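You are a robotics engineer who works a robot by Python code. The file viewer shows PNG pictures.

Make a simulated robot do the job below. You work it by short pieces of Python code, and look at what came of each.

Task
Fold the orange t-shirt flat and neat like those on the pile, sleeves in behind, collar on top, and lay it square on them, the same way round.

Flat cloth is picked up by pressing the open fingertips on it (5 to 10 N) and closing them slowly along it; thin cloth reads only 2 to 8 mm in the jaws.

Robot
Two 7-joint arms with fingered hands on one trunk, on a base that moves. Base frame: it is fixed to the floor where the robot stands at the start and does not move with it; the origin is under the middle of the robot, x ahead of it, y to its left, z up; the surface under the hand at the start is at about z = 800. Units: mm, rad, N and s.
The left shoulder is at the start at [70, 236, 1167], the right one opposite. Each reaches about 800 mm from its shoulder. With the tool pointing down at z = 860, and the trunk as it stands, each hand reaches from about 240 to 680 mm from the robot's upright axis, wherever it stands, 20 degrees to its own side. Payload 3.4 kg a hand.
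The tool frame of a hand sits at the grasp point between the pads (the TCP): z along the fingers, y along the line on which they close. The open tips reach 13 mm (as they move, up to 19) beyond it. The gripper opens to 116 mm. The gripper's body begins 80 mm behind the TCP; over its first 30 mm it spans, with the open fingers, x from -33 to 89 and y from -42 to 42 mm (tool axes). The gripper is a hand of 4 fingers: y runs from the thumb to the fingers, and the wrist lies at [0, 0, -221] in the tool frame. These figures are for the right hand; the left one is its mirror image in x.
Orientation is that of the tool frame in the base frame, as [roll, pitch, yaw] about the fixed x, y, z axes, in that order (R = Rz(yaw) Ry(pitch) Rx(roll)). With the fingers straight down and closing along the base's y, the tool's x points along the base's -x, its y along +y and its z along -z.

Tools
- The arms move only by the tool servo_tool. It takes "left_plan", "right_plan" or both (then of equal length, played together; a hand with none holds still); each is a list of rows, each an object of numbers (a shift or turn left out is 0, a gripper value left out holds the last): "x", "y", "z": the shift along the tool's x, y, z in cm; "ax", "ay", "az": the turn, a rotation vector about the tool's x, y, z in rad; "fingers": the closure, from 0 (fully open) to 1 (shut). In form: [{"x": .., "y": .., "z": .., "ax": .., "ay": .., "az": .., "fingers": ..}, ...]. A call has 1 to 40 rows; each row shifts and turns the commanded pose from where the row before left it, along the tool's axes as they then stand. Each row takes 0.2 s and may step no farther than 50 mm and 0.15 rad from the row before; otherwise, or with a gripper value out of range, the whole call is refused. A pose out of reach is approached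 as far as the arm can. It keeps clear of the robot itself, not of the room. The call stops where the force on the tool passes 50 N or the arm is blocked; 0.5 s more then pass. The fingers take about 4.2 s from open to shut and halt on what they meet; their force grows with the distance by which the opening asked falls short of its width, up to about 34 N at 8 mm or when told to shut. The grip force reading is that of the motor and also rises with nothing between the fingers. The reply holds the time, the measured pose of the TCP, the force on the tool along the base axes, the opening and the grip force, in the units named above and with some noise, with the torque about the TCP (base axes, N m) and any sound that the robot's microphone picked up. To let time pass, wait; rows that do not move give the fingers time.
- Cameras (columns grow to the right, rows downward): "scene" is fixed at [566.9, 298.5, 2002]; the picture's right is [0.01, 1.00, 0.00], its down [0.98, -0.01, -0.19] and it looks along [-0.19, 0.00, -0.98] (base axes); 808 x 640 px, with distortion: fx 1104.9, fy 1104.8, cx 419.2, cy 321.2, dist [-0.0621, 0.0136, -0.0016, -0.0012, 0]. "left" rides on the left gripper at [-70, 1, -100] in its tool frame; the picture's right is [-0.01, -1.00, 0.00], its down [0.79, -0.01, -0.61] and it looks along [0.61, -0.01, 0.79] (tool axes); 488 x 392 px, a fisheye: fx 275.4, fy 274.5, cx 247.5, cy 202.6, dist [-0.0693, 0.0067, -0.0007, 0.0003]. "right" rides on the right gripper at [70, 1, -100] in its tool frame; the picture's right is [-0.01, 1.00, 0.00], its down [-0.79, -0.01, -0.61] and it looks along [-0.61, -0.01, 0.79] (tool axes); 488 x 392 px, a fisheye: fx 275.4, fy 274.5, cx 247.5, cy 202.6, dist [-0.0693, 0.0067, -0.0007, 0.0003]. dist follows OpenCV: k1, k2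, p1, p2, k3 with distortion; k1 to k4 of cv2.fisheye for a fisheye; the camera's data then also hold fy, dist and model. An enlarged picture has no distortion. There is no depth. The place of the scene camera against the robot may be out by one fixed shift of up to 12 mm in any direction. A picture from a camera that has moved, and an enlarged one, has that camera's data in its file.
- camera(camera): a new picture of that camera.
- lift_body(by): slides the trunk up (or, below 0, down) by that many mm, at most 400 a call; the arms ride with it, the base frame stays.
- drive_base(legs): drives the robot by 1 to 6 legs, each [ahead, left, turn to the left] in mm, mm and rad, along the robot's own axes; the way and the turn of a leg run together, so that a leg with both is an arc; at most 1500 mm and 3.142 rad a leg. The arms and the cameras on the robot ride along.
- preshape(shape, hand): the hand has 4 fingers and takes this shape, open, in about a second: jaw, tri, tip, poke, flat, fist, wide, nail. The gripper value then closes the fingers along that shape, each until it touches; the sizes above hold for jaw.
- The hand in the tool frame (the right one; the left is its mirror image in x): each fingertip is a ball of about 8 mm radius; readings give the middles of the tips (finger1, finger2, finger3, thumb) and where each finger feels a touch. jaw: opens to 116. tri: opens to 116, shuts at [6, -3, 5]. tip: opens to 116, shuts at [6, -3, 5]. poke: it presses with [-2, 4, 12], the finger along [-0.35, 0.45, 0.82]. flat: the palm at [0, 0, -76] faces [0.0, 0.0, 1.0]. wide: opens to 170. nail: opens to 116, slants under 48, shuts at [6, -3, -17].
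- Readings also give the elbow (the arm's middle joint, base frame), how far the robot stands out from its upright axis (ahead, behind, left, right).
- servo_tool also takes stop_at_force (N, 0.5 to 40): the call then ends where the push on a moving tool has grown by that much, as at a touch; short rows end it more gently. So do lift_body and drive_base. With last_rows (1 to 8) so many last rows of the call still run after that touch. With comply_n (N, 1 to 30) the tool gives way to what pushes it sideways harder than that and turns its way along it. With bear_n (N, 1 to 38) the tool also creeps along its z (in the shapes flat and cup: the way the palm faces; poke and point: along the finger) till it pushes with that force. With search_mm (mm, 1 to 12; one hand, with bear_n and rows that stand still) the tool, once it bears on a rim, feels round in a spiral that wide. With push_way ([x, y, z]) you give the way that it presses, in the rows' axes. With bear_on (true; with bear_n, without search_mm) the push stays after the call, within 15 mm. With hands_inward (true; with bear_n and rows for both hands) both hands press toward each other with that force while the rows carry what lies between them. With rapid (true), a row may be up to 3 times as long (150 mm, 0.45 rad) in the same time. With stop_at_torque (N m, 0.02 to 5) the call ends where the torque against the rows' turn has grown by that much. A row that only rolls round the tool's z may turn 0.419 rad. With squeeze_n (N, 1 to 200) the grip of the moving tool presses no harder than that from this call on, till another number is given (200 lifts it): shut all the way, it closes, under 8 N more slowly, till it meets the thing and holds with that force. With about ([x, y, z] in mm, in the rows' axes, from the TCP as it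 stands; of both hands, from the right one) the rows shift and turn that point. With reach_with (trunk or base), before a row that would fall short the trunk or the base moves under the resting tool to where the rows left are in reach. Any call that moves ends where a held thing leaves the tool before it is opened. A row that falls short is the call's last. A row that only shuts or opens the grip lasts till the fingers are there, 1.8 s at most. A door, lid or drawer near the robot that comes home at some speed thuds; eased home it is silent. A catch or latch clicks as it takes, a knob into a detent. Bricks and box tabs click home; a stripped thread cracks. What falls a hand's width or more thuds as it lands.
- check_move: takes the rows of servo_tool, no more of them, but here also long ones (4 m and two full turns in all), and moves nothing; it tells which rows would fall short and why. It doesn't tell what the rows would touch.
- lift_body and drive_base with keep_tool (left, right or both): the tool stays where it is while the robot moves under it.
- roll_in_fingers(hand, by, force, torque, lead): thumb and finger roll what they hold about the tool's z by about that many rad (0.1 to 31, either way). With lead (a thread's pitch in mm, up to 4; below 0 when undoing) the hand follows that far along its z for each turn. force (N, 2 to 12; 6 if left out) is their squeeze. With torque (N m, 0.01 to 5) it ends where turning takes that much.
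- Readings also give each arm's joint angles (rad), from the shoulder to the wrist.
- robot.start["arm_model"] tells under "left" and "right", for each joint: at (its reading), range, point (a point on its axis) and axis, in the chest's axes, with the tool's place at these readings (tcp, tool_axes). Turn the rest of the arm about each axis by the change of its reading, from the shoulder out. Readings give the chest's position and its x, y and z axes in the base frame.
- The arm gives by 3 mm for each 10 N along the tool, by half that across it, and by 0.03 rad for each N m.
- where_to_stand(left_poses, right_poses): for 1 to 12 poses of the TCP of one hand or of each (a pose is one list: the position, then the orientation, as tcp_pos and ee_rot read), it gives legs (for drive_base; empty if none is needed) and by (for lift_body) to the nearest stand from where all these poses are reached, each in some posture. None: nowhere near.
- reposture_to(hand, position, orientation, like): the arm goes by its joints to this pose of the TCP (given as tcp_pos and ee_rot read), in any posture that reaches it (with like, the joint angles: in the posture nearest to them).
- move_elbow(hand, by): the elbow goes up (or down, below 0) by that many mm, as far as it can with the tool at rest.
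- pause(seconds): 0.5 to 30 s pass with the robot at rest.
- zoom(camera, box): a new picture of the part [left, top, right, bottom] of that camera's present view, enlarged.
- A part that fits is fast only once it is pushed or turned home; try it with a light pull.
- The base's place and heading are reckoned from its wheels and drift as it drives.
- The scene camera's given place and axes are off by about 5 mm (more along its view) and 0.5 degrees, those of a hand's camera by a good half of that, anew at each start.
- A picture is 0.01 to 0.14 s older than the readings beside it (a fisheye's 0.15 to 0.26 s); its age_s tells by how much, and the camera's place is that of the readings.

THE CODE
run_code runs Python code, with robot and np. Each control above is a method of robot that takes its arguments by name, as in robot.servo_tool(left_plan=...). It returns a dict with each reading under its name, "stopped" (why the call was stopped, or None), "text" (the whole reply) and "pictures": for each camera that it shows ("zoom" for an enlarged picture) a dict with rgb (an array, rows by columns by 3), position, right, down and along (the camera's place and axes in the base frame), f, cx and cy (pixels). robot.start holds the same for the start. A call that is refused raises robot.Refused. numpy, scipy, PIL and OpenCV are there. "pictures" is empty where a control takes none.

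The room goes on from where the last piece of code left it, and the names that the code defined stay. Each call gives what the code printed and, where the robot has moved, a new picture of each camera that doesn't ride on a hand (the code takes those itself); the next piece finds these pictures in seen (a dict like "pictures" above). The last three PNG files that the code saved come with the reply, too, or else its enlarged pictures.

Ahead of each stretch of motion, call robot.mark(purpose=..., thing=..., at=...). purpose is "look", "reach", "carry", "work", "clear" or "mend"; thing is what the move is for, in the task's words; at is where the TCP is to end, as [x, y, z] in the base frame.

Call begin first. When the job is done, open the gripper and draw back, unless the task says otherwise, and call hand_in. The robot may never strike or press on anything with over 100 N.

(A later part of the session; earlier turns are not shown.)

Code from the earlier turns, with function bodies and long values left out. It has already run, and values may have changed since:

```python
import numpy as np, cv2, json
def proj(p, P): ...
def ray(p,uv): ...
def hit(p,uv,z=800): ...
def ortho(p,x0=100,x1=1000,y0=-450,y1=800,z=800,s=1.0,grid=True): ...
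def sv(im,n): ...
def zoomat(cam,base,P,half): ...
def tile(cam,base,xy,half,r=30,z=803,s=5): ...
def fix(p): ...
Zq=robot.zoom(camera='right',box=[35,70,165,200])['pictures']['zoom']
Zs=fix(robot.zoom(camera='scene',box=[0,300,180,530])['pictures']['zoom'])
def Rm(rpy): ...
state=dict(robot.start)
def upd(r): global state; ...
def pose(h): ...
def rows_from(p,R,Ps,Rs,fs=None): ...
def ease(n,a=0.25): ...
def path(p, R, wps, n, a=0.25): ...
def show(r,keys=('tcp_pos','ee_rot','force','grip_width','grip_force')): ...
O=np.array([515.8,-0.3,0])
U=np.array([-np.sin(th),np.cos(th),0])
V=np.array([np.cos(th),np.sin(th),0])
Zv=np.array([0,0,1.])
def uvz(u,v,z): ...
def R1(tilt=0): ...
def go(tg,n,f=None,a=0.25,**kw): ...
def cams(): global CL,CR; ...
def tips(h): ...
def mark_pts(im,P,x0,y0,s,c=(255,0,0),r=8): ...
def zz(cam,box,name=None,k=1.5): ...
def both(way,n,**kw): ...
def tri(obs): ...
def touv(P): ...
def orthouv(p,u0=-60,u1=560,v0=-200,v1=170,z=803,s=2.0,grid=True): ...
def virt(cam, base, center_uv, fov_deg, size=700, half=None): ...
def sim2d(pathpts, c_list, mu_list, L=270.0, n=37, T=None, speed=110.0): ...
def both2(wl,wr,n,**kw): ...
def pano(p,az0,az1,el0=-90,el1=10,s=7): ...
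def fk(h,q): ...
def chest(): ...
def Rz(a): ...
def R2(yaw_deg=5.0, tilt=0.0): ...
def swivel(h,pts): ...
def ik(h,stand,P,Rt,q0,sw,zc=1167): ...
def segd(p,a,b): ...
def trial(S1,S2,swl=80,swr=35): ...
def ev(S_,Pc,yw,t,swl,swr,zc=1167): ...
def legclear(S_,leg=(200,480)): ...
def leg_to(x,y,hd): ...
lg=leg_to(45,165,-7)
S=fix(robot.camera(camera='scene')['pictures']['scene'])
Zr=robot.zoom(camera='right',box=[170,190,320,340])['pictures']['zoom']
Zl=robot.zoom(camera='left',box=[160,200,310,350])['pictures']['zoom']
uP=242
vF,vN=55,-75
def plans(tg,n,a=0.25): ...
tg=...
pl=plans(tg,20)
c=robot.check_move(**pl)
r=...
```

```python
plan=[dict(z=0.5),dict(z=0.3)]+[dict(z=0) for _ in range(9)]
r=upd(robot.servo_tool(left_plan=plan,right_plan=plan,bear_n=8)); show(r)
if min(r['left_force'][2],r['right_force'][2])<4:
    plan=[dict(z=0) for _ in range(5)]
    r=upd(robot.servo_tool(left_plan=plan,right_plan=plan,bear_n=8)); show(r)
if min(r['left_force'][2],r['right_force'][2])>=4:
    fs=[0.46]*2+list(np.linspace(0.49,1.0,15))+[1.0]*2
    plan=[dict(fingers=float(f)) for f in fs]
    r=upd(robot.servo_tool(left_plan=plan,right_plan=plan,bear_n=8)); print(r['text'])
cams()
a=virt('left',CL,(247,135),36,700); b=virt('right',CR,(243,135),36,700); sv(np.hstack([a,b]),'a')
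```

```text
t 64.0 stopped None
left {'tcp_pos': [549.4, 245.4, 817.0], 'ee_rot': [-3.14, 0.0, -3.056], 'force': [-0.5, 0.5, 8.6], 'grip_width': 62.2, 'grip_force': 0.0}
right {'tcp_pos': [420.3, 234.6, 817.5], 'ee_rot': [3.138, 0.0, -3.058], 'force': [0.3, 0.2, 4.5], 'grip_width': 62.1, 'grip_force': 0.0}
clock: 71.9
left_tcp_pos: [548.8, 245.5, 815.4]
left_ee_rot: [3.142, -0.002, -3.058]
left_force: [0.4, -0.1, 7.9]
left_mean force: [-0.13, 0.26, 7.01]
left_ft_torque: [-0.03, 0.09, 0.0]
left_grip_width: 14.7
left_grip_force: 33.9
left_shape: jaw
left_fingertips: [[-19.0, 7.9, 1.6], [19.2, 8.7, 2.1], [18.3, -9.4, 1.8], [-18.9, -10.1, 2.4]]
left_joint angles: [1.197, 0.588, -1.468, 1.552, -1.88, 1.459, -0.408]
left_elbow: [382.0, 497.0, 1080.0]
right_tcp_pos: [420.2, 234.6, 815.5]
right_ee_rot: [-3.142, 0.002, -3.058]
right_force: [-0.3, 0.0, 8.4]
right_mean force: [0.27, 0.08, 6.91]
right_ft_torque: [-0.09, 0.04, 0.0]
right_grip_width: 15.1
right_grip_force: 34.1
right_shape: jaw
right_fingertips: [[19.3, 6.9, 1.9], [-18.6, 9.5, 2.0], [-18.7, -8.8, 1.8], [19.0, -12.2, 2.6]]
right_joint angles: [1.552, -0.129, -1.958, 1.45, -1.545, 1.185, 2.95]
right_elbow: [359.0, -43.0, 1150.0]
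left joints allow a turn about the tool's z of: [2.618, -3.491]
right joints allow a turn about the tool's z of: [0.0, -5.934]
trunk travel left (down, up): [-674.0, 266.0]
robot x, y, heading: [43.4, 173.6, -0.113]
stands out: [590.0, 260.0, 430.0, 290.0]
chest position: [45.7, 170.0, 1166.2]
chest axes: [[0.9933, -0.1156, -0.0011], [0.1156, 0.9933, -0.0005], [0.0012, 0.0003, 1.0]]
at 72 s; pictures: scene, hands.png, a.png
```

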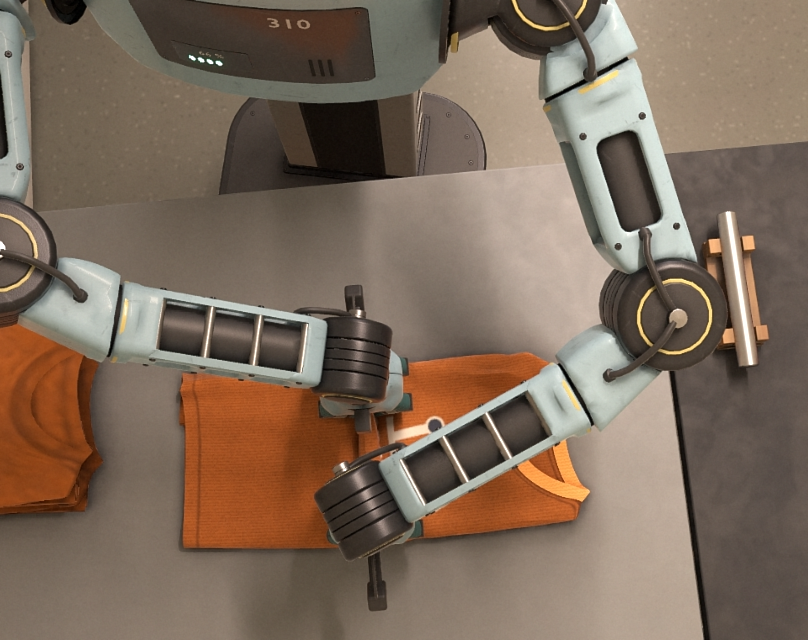

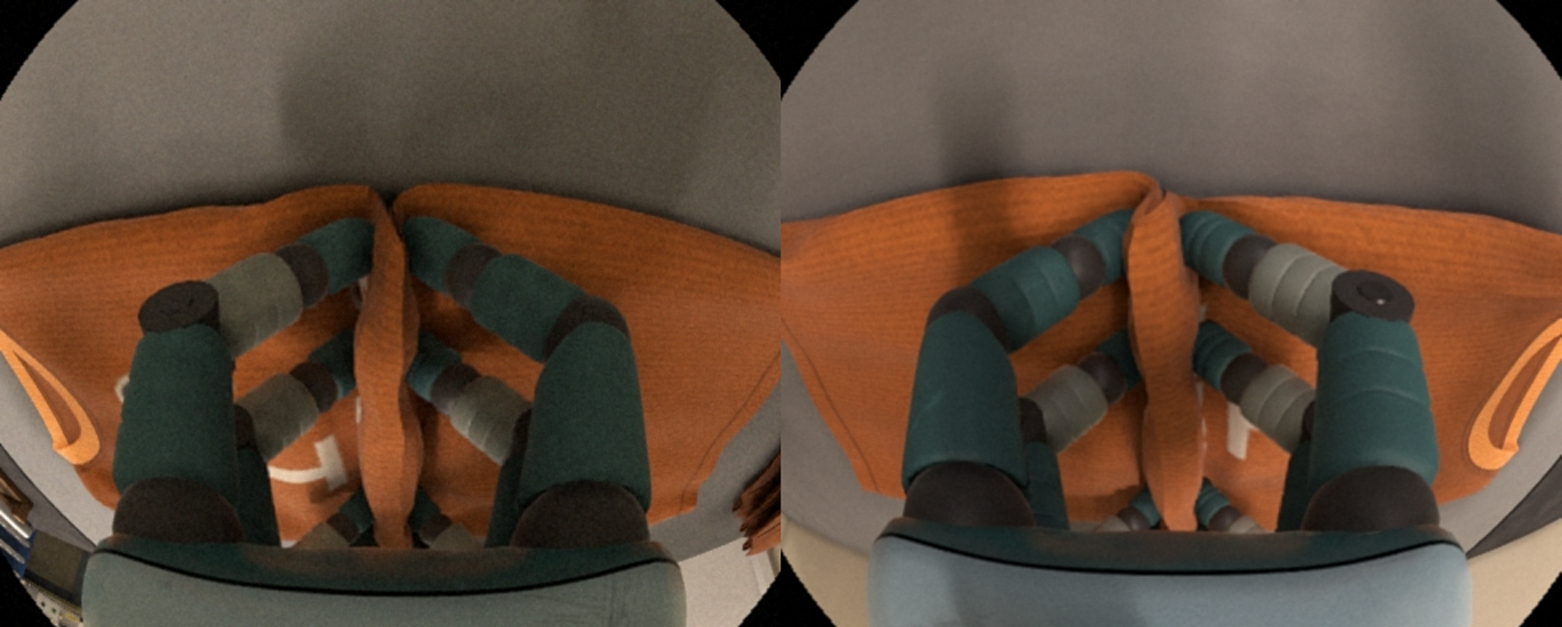

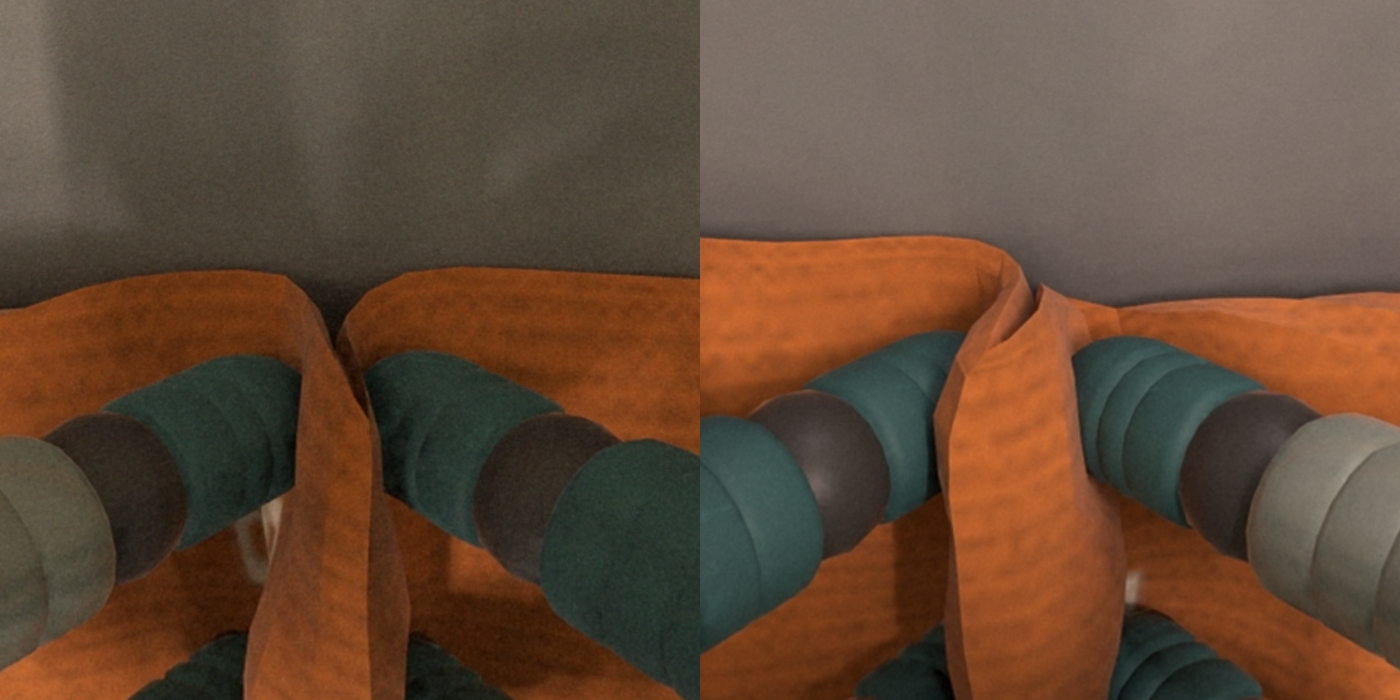

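```python
robot.mark(purpose='work',thing='orange t-shirt',at=uvz(uP,vN,1115).tolist())
tg={'left':[(uvz(uP,vF,1115),R2(5))],'right':[(uvz(uP,vN,1115),R2(5))]}
pl=plans(tg,20,0.3); c=robot.check_move(**pl); print(c['text'])
if c['text'].startswith('every row'):
    r=go(tg,20,a=0.3); print(r['text']); cams()
    a=virt('left',CL,(247,110),40,700); b=virt('right',CR,(243,110),40,700); sv(np.hstack([a,b]),'a')
```

```text
every row is in reach
left fingertips at the last pose, as now bent (base frame): [[568.0, 256.0, 1110.0], [530.0, 253.0, 1110.0], [531.0, 235.0, 1110.0], [569.0, 238.0, 1110.0]]
right fingertips at the last pose, as now bent (base frame): [[401.0, 239.0, 1110.0], [439.0, 245.0, 1110.0], [440.0, 227.0, 1110.0], [403.0, 221.0, 1110.0]]
clock: 76.5
left_tcp_pos: [549.6, 245.9, 1112.2]
left_ee_rot: [3.141, -0.002, -3.049]
left_force: [0.5, 0.0, -0.5]
left_ft_torque: [0.0, 0.08, 0.0]
left_grip_width: 14.5
left_grip_force: 33.5
left_shape: jaw
left_fingertips: [[-19.0, 7.9, 1.6], [19.2, 8.7, 2.1], [18.3, -9.4, 1.8], [-18.9, -10.1, 2.4]]
left_joint angles: [1.918, 0.564, -1.524, 1.489, -1.292, 1.822, -0.394]
left_elbow: [385.0, 490.0, 1252.0]
right_tcp_pos: [421.3, 234.3, 1111.9]
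right_ee_rot: [3.14, 0.0, -3.049]
right_force: [0.3, -0.1, -0.7]
right_ft_torque: [0.0, 0.02, -0.04]
right_grip_width: 15.1
right_grip_force: 34.2
right_shape: jaw
right_fingertips: [[19.3, 6.9, 1.9], [-18.6, 9.5, 2.0], [-18.7, -8.8, 1.8], [17.9, -12.5, 2.1]]
right_joint angles: [2.012, -0.063, -1.489, 1.386, -1.147, 1.693, 2.857]
right_elbow: [334.0, -56.0, 1285.0]
left joints allow a turn about the tool's z of: [2.618, -3.491]
right joints allow a turn about the tool's z of: [0.175, -5.934]
trunk travel left (down, up): [-674.0, 266.0]
robot x, y, heading: [43.4, 173.6, -0.113]
stands out: [590.0, 260.0, 420.0, 290.0]
chest position: [48.0, 170.3, 1166.9]
chest axes: [[0.9933, -0.1155, -0.0031], [0.1155, 0.9933, -0.001], [0.0032, 0.0006, 1.0]]
at 78 s; pictures: scene, hands.png, a.png
```

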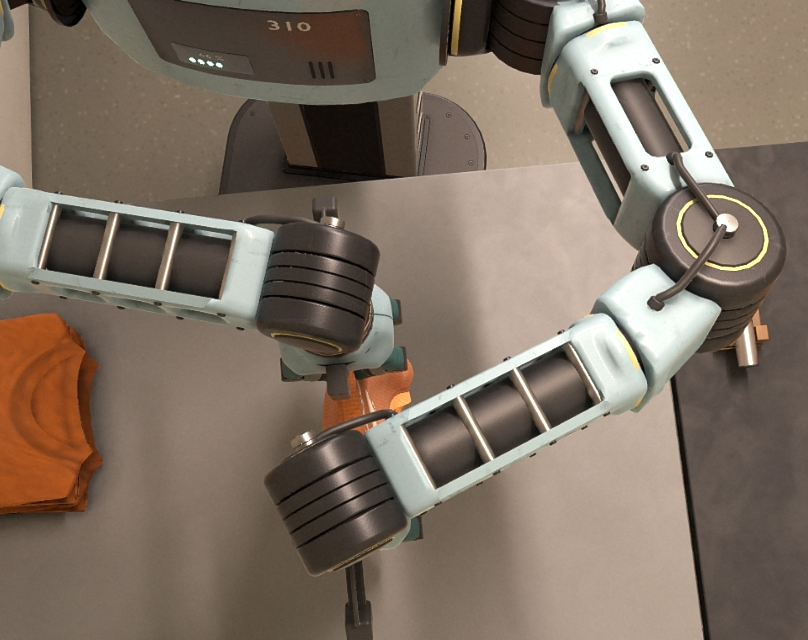

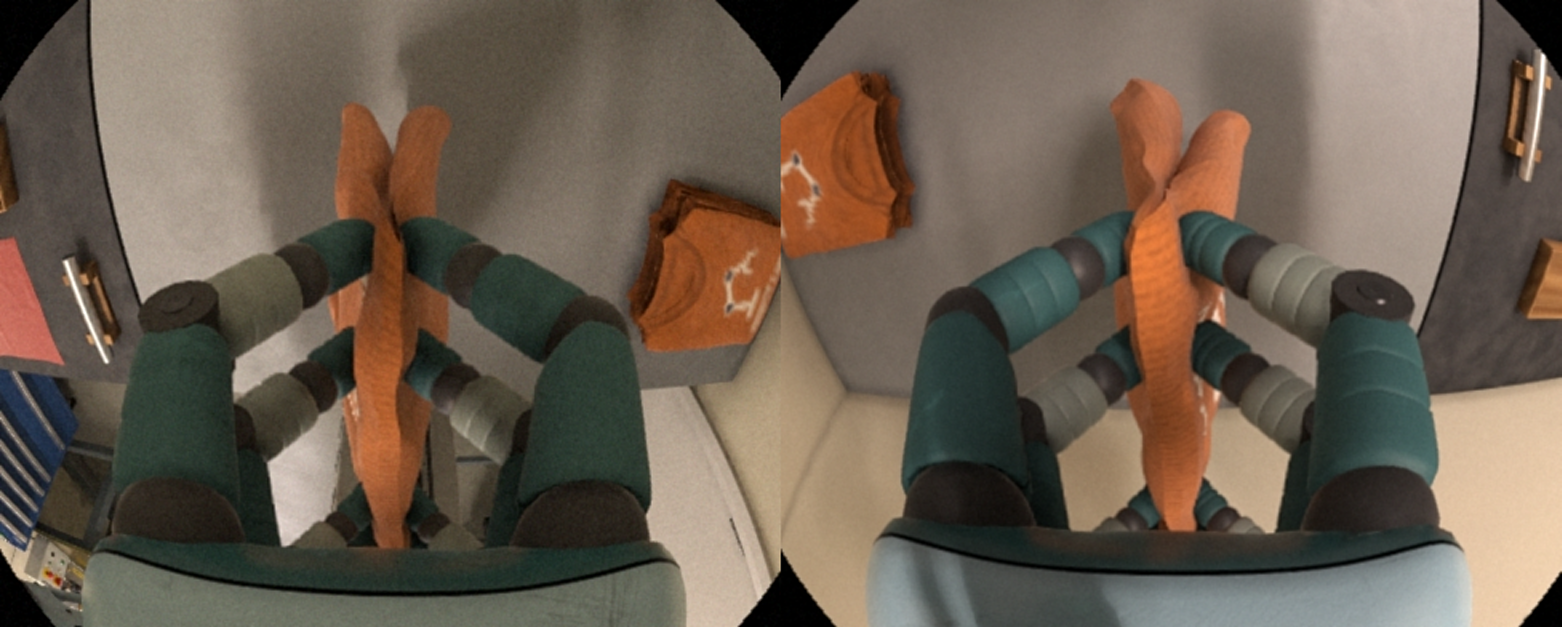

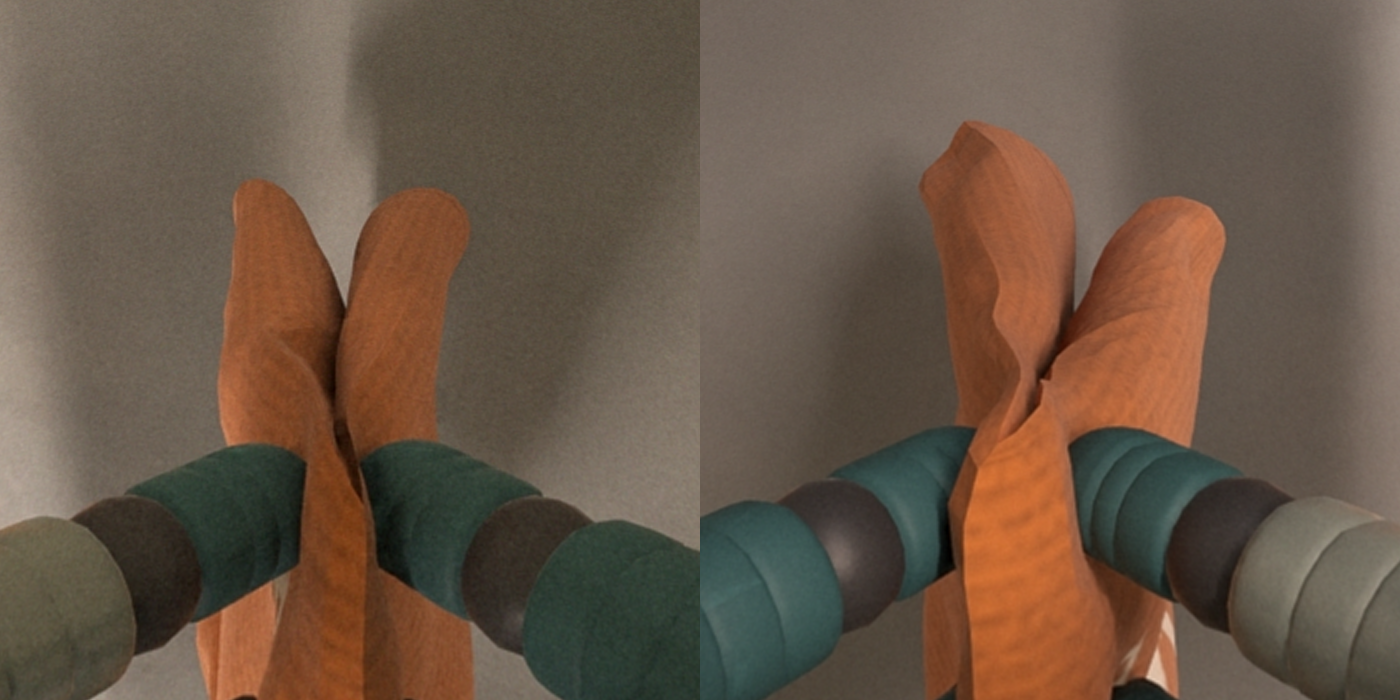

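```python
Zl=robot.zoom(camera='left',box=[385,100,487,230])['pictures']['zoom']
Zr=robot.zoom(camera='right',box=[0,35,100,170])['pictures']['zoom']
ims=[ortho(p,310,590,-340,-30,z=850,s=2.2) for p in (Zq,Zl,CR,Zs)]
sv(np.vstack([np.hstack(ims[:2]),np.hstack(ims[2:])]),'a')
print('table corner',touv(hit(CR,[(40,244)],799)),'table near corner',touv(hit(CL,[(733/1.6,381/1.6)],799)))
sv(virt('left',CL,(440,265),34,700),'b')
```

```text
table corner [[-381.6  323.6  799. ]] table near corner [[-388.2 -317.1  799. ]]
at 78 s; pictures: a.png, b.png
```

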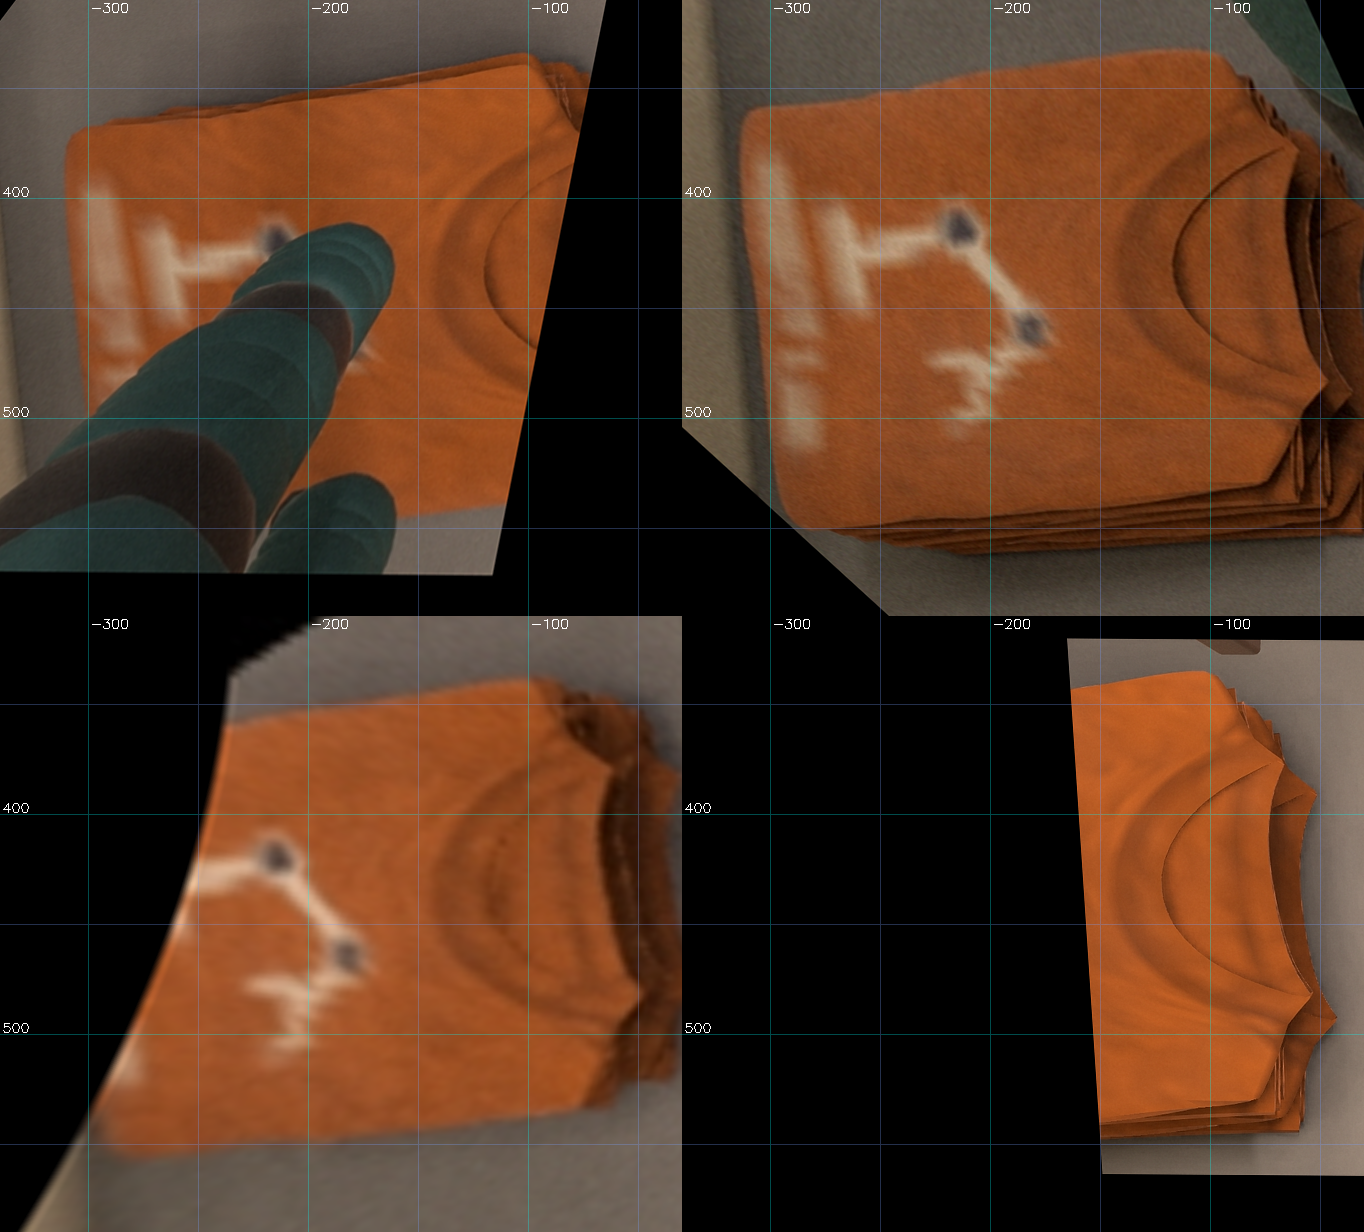

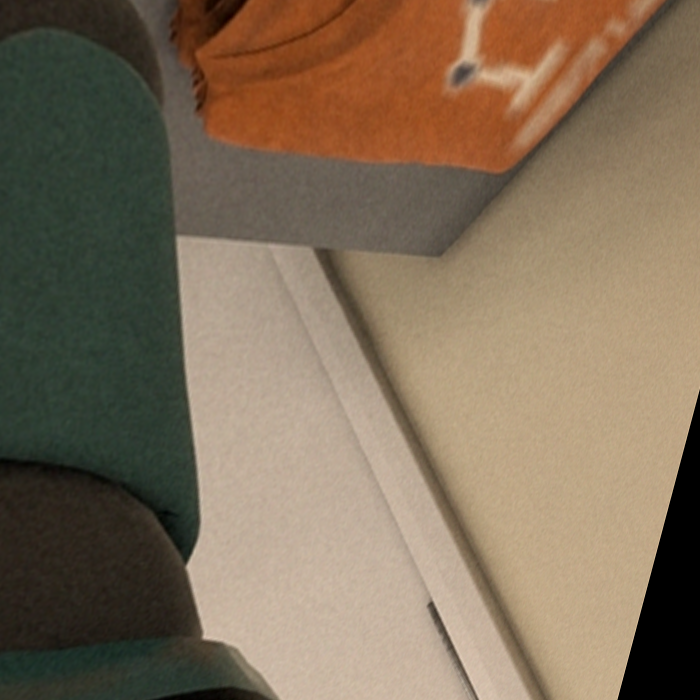

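```python
yawP=6.5; aP=np.radians(yawP); Up=np.array([-np.sin(aP),np.cos(aP),0]); Vp=np.array([np.cos(aP),np.sin(aP),0]); PF=np.array([457.5,-302,0])
def lay(way,off=0.,yaw=None):
    yaw=yawP if yaw is None else yaw
    Vv=Rz(np.radians(yaw))[:,0]
    return {h:[(PF+Up*s+Zv*z+Vp*off+Vv*65*sg,R2(yaw,t)) for s,z,t in way] for h,sg in(('left',1),('right',-1))}
tg=lay([(305,1105,0)])
pl=plans(tg,15,0.4); c=robot.check_move(**pl); print(c['text'])
for S_ in [(43,174,-6.5),(50,130,-27),(60,85,-48)]:
    print(S_,ev(S_,PF+Up*305+Zv*1105,6.5,0,75,55))
for S_ in [(60,85,-48),(55,80,-48),(60,80,-47)]:
    print(S_,ev(S_,PF+Up*0+Zv*880,6.5,5,75,75),ev(S_,PF+Up*100+Zv*970,6.5,5,75,75))
if c['text'].startswith('every row'):
    robot.mark(purpose='carry',thing='orange t-shirt',at=tg['right'][0][0].tolist())
    r=go(tg,15,a=0.4); print(r['text']); cams()
```

```text
every row is in reach
left fingertips at the last pose, as now bent (base frame): [[505.0, 18.0, 1102.0], [467.0, 15.0, 1102.0], [469.0, -3.0, 1102.0], [507.0, 1.0, 1102.0]]
right fingertips at the last pose, as now bent (base frame): [[338.0, -2.0, 1103.0], [375.0, 5.0, 1103.0], [377.0, -13.0, 1103.0], [341.0, -20.0, 1103.0]]
(43, 174, -6.5) {'e': np.float64(0.0), 'l4': np.float64(0.87), 'r4': np.float64(2.16), 'r2': np.float64(0.75), 'r7': np.float64(2.45), 'eu': -218, 'gap': 121}
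(50, 130, -27) {'e': np.float64(0.0), 'l4': np.float64(1.66), 'r4': np.float64(1.8), 'r2': np.float64(0.25), 'r7': np.float64(2.41), 'eu': -209, 'gap': 126}
(60, 85, -48) {'e': np.float64(0.0), 'l4': np.float64(2.19), 'r4': np.float64(1.43), 'r2': np.float64(-0.25), 'r7': np.float64(2.27), 'eu': -176, 'gap': 126}
(60, 85, -48) {'e': np.float64(0.0), 'l4': np.float64(0.67), 'r4': np.float64(1.17), 'r2': np.float64(0.17), 'r7': np.float64(1.57), 'eu': -303, 'gap': 125} {'e': np.float64(0.0), 'l4': np.float64(1.47), 'r4': np.float64(1.47), 'r2': np.float64(0.15), 'r7': np.float64(1.89), 'eu': -296, 'gap': 126}
(55, 80, -48) {'e': np.float64(0.0), 'l4': np.float64(0.71), 'r4': np.float64(1.15), 'r2': np.float64(0.14), 'r7': np.float64(1.58), 'eu': -304, 'gap': 125} {'e': np.float64(0.0), 'l4': np.float64(1.48), 'r4': np.float64(1.45), 'r2': np.float64(0.13), 'r7': np.float64(1.89), 'eu': -297, 'gap': 126}
(60, 80, -47) {'e': np.float64(0.0), 'l4': np.float64(0.68), 'r4': np.float64(1.21), 'r2': np.float64(0.2), 'r7': np.float64(1.61), 'eu': -313, 'gap': 125} {'e': np.float64(0.0), 'l4': np.float64(1.47), 'r4': np.float64(1.5), 'r2': np.float64(0.17), 'r7': np.float64(1.92), 'eu': -304, 'gap': 126}
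clock: 82.4
left_tcp_pos: [486.9, 8.8, 1104.3]
left_ee_rot: [-3.142, 0.003, -3.033]
left_force: [-0.2, 0.0, -0.1]
left_ft_torque: [-0.01, 0.02, 0.0]
left_grip_width: 14.5
left_grip_force: 33.6
left_shape: jaw
left_fingertips: [[-19.0, 7.9, 1.6], [19.2, 8.7, 2.1], [18.3, -9.4, 1.8], [-18.9, -10.1, 2.4]]
left_joint angles: [1.929, -0.192, -1.506, 0.949, -1.285, 1.765, -0.168]
left_elbow: [376.0, 288.0, 1260.0]
right_tcp_pos: [357.1, -6.3, 1104.9]
right_ee_rot: [3.138, 0.0, -3.033]
right_force: [0.4, 0.4, -0.1]
right_ft_torque: [-0.07, -0.01, -0.03]
right_grip_width: 15.1
right_grip_force: 34.3
right_shape: jaw
right_fingertips: [[19.3, 6.9, 1.9], [-18.6, 9.5, 2.0], [-18.7, -8.8, 1.8], [18.7, -12.1, 2.5]]
right_joint angles: [2.047, 0.859, -1.485, 2.178, -1.056, 1.744, 2.726]
right_elbow: [240.0, -281.0, 1260.0]
left joints allow a turn about the tool's z of: [2.793, -3.316]
right joints allow a turn about the tool's z of: [0.349, -5.76]
trunk travel left (down, up): [-674.0, 266.0]
robot x, y, heading: [43.4, 173.6, -0.113]
stands out: [550.0, 260.0, 300.0, 490.0]
chest position: [47.3, 168.1, 1166.2]
chest axes: [[0.9933, -0.1155, -0.0028], [0.1156, 0.9933, 0.001], [0.0027, -0.0013, 1.0]]
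at 84 s; pictures: scene, hands.png
```

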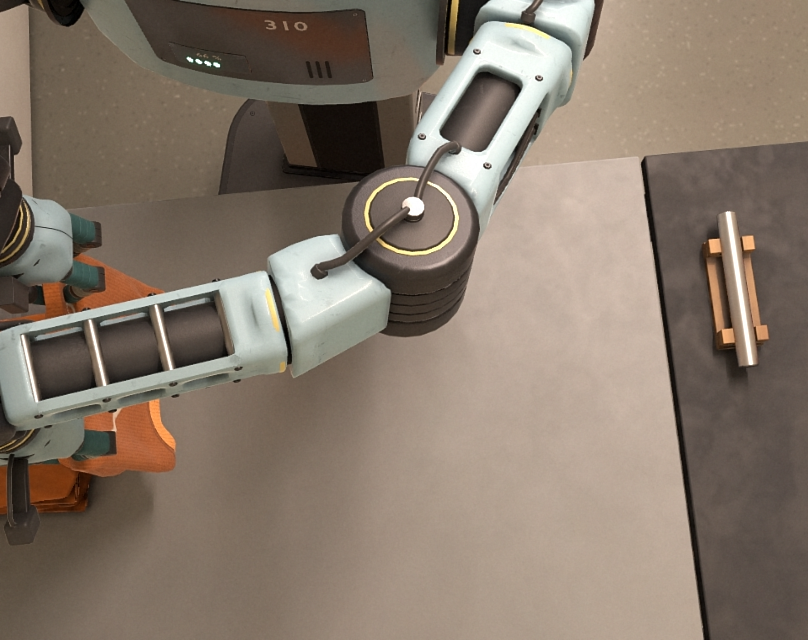

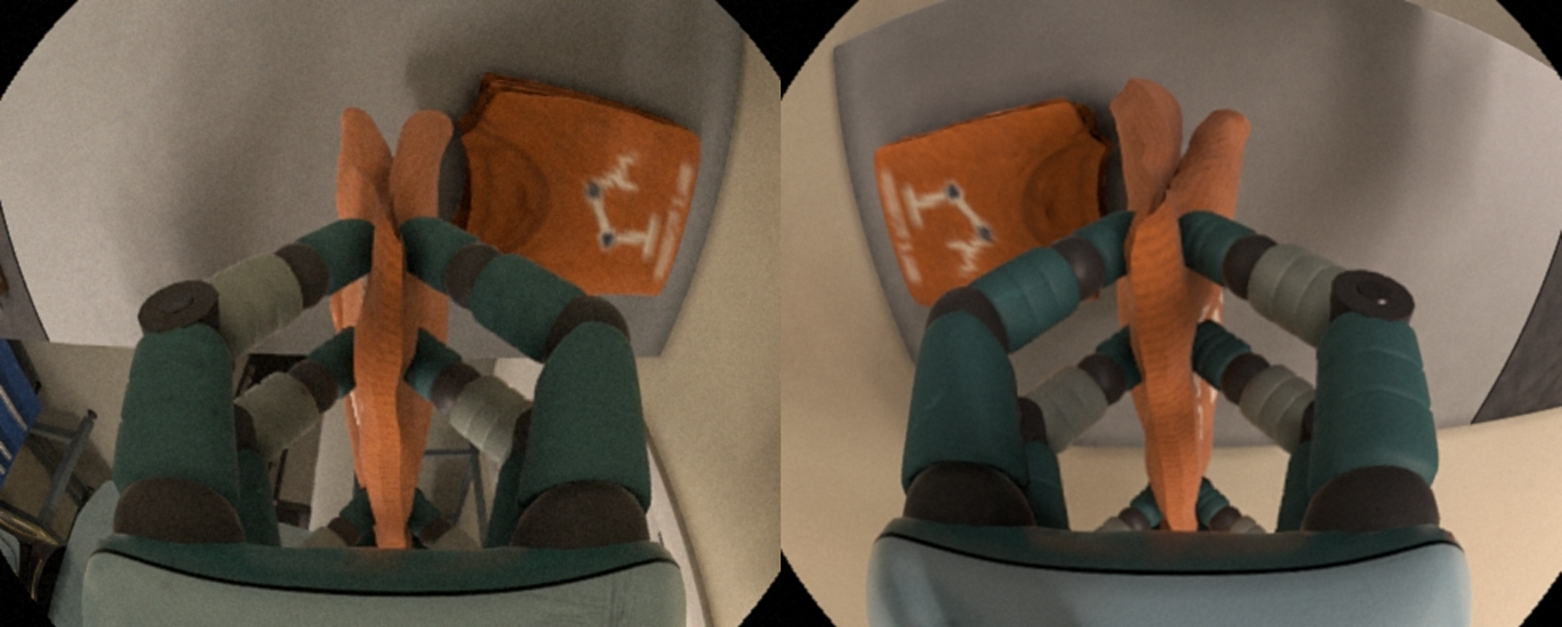

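```python
print(ev((60,86,-50),PF+Up*0+Zv*880,6.5,5,80,85),ev((60,86,-50),PF+Up*305+Zv*1105,6.5,0,80,70))
lg=leg_to(60,86,-50); print(lg)
robot.mark(purpose='carry',thing='orange t-shirt',at=pose('right')[0].tolist())
r=upd(robot.drive_base(legs=[lg],keep_tool='both')); print(r['text']); cams()
```

```text
{'e': np.float64(0.0), 'l4': np.float64(0.78), 'r4': np.float64(1.1), 'r2': np.float64(0.12), 'r7': np.float64(1.55), 'eu': -294, 'gap': 126} {'e': np.float64(0.0), 'l4': np.float64(2.21), 'r4': np.float64(1.4), 'r2': np.float64(-0.29), 'r7': np.float64(2.33), 'eu': -187, 'gap': 126}
[57.44139159161457, -71.0167922078201, -0.7596646259971648]
clock: 91.6
left_tcp_pos: [489.3, 10.0, 1104.6]
left_ee_rot: [-3.14, -0.002, -3.03]
left_force: [-0.1, 0.0, -0.2]
left_ft_torque: [0.0, 0.03, 0.0]
left_grip_width: 14.5
left_grip_force: 33.8
left_shape: jaw
left_fingertips: [[-19.0, 7.9, 1.6], [19.2, 8.7, 2.1], [18.3, -9.4, 1.8], [-18.9, -10.1, 2.4]]
left_joint angles: [2.021, 1.347, -1.454, 2.236, -1.131, 1.932, 0.391]
left_elbow: [538.0, 286.0, 1208.0]
right_tcp_pos: [359.8, -4.9, 1105.4]
right_ee_rot: [-3.142, -0.003, -3.032]
right_force: [0.5, 0.4, -0.1]
right_ft_torque: [-0.08, 0.03, -0.03]
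right_grip_width: 15.1
right_grip_force: 33.6
right_shape: jaw
right_fingertips: [[19.3, 6.9, 1.9], [-18.6, 9.5, 2.0], [-18.7, -8.8, 1.8], [18.7, -12.1, 2.5]]
right_joint angles: [2.061, -0.295, -1.4, 1.421, -1.108, 1.653, 2.361]
right_elbow: [149.0, -225.0, 1290.0]
trunk travel left (down, up): [-673.0, 267.0]
robot x, y, heading: [60.8, 86.3, -0.874]
stands out: [390.0, 260.0, 560.0, 300.0]
chest position: [65.6, 81.7, 1166.4]
chest axes: [[0.6406, -0.7678, -0.0019], [0.7678, 0.6406, -0.0021], [0.0028, -0.0002, 1.0]]
at 92 s; pictures: scene, hands.png
```

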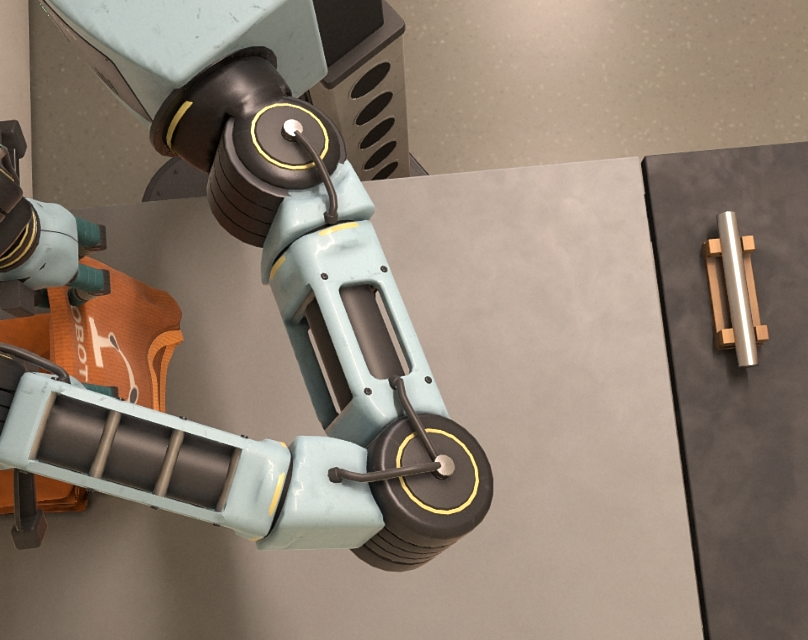

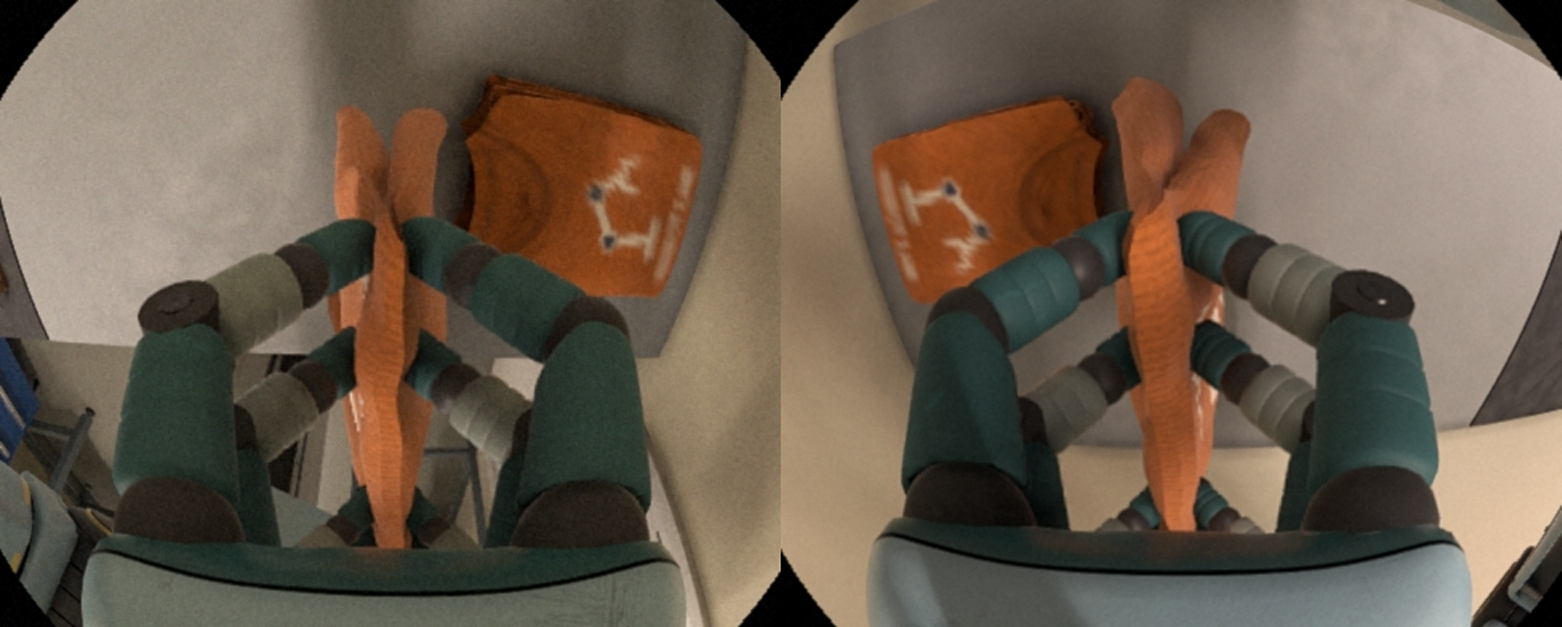

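```python
def orthop(p,s0=-110,s1=380,w0=-150,w1=150,z=850,s=2.0,grid=True):
    global O,U,V
    k=(O,U,V); O,U,V=PF,Up,Vp
    try: return orthouv(p,s0,s1,w0,w1,z,s,grid)
    finally: O,U,V=k
def tosw(P): P=np.array(P,float)-PF; return np.array([P@Up,P@Vp,P[...,2]]).T.round(1)
Zl=robot.zoom(camera='left',box=[270,30,450,200])['pictures']['zoom']
Zr=robot.zoom(camera='right',box=[45,45,215,205])['pictures']['zoom']
sv(np.vstack([orthop(Zl,-100,300,-125,125,s=2.2),orthop(Zr,-100,300,-125,125,s=2.2)]),'a')
print('dots',[tosw(tri([(CL,(a/1.6,b/1.6)),(CR,((c-781)/1.6,d/1.6))])[0]) for a,b,c,d in((609,242,950,189),(596,192,981,232))])
for h in('left','right'): print(h,tosw(pose(h)[0]))
print('hem end L,R',tosw(hit(CL,[(425/1.6,109/1.6)],882)),tosw(hit(CR,[((1135-781)/1.6,79/1.6)],882)))
print('shoulder end L,R',tosw(hit(CL,[(348/1.6,107/1.6)],886)),tosw(hit(CR,[((1232-781)/1.6,110/1.6)],895)))
Za,a=zz('scene',[0,210,260,520],'b',1.3)
```

```text
dots [array([ 97.2, -29. , 856.6]), array([120.5,  19.8, 853.5])]
left [ 306.4   66.9 1104.6]
right [ 306.3  -63.4 1105.4]
hem end L,R [[283.7  86.3 882. ]] [[ 275.4 -109.9  882. ]]
shoulder end L,R [[339.   88.7 886. ]] [[343.5 -86.7 895. ]]
at 92 s; pictures: a.png, b.png
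```

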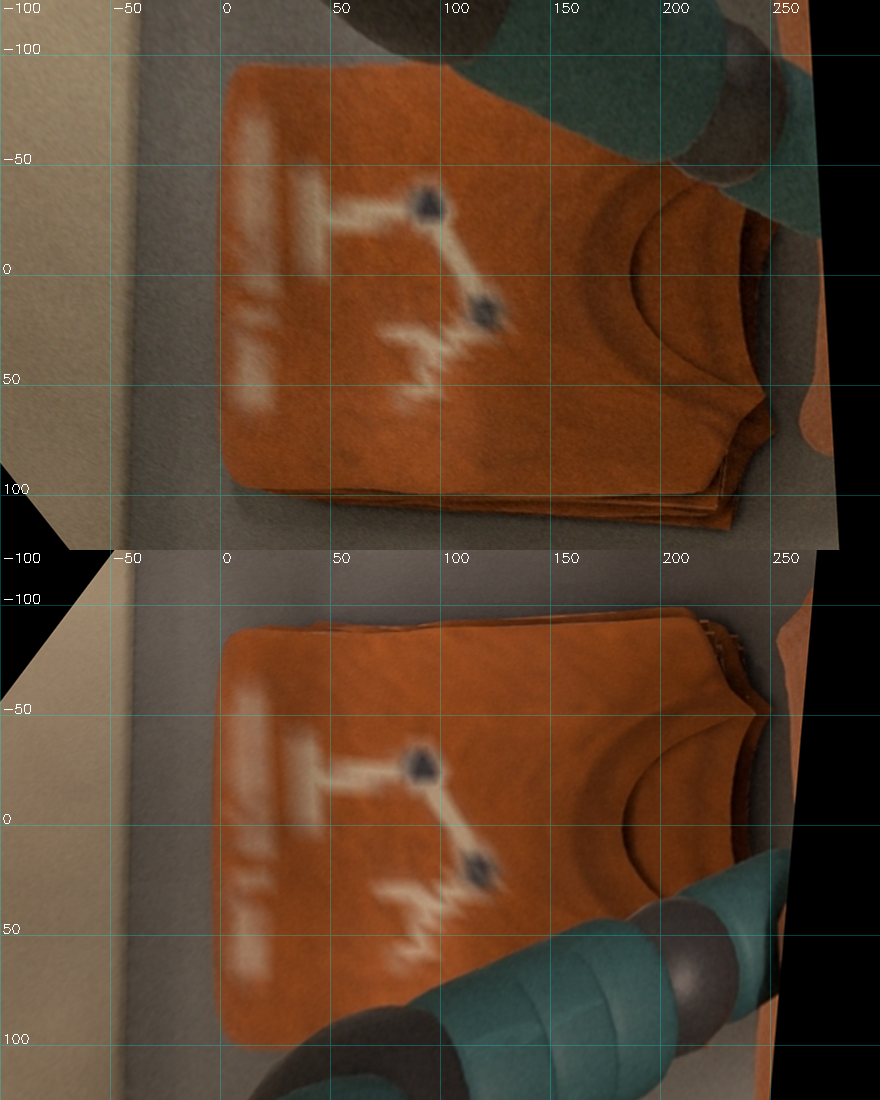

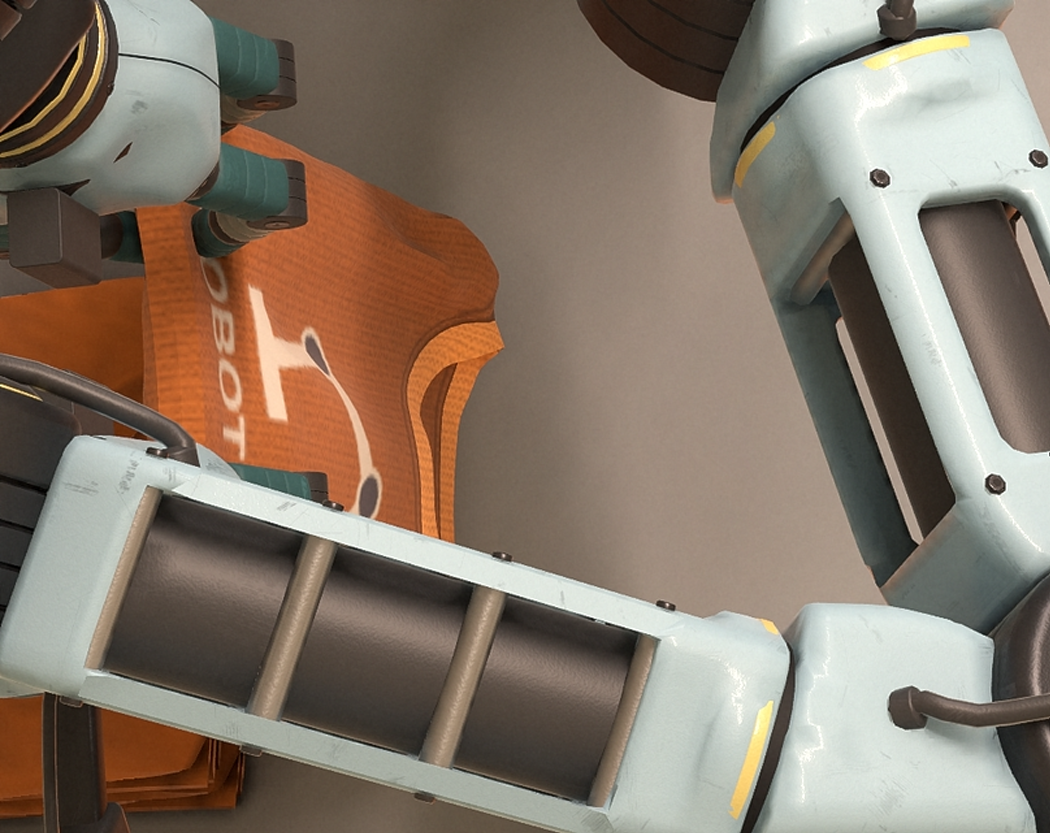

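```python
OFF=6
way=[(292,1064,0),(240,1050,0),(170,1022,2),(105,975,4),(42,912,7)]
tg=lay(way+[(14,888,9),(-10,885,2)],OFF)
pl=plans(tg,30,0.2); c=robot.check_move(**pl); print(c['text'])
if c['text'].startswith('every row'):
    tg=lay(way,OFF)
    robot.mark(purpose='carry',thing='orange t-shirt',at=lay([(14,888,9)],OFF)['right'][0][0].tolist())
    r=go(tg,26,a=0.2); print(r['text']); cams()
    print('right elbow u',touv(state['right_elbow']))
    S=fix(robot.camera(camera='scene')['pictures']['scene']); sv(orthop(S,z=872),'a')
```

```text
every row is in reach
left fingertips at the last pose, as now bent (base frame): [[545.0, -295.0, 884.0], [507.0, -299.0, 884.0], [510.0, -317.0, 883.0], [547.0, -313.0, 883.0]]
right fingertips at the last pose, as now bent (base frame): [[379.0, -315.0, 883.0], [416.0, -309.0, 883.0], [418.0, -327.0, 882.0], [381.0, -334.0, 882.0]]
clock: 98.4
left_tcp_pos: [522.0, -254.9, 912.5]
left_ee_rot: [3.019, -0.002, -3.032]
left_force: [-0.1, 0.2, 0.0]
left_ft_torque: [-0.01, 0.01, 0.01]
left_grip_width: 14.5
left_grip_force: 34.1
left_shape: jaw
left_fingertips: [[-18.8, 9.4, 1.9], [19.2, 8.7, 2.1], [18.3, -9.4, 1.8], [-18.9, -10.1, 2.4]]
left_joint angles: [1.583, 0.379, -1.705, 1.15, -1.487, 1.576, 0.182]
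left_elbow: [515.0, 24.0, 1167.0]
right_tcp_pos: [392.3, -268.5, 911.9]
right_ee_rot: [3.018, 0.0, -3.032]
right_force: [1.0, 0.7, 0.5]
right_ft_torque: [-0.15, 0.12, -0.02]
right_grip_width: 15.1
right_grip_force: 33.9
right_shape: jaw
right_fingertips: [[19.3, 6.9, 1.9], [-18.6, 9.5, 2.0], [-18.7, -8.8, 1.8], [18.1, -12.4, 1.3]]
right_joint angles: [1.621, 0.14, -1.751, 1.279, -1.349, 1.401, 1.695]
right_elbow: [94.0, -340.0, 1176.0]
left joints allow a turn about the tool's z of: [3.142, -2.793]
right joints allow a turn about the tool's z of: [1.396, -4.712]
trunk travel left (down, up): [-673.0, 267.0]
robot x, y, heading: [60.8, 86.3, -0.874]
stands out: [630.0, 260.0, 380.0, 310.0]
chest position: [65.5, 79.0, 1167.0]
chest axes: [[0.6406, -0.7678, -0.0036], [0.7678, 0.6406, -0.0005], [0.0027, -0.0025, 1.0]]
right elbow u [-301.6 -449.8 1176. ]
at 98 s; pictures: scene, hands.png, a.png
```

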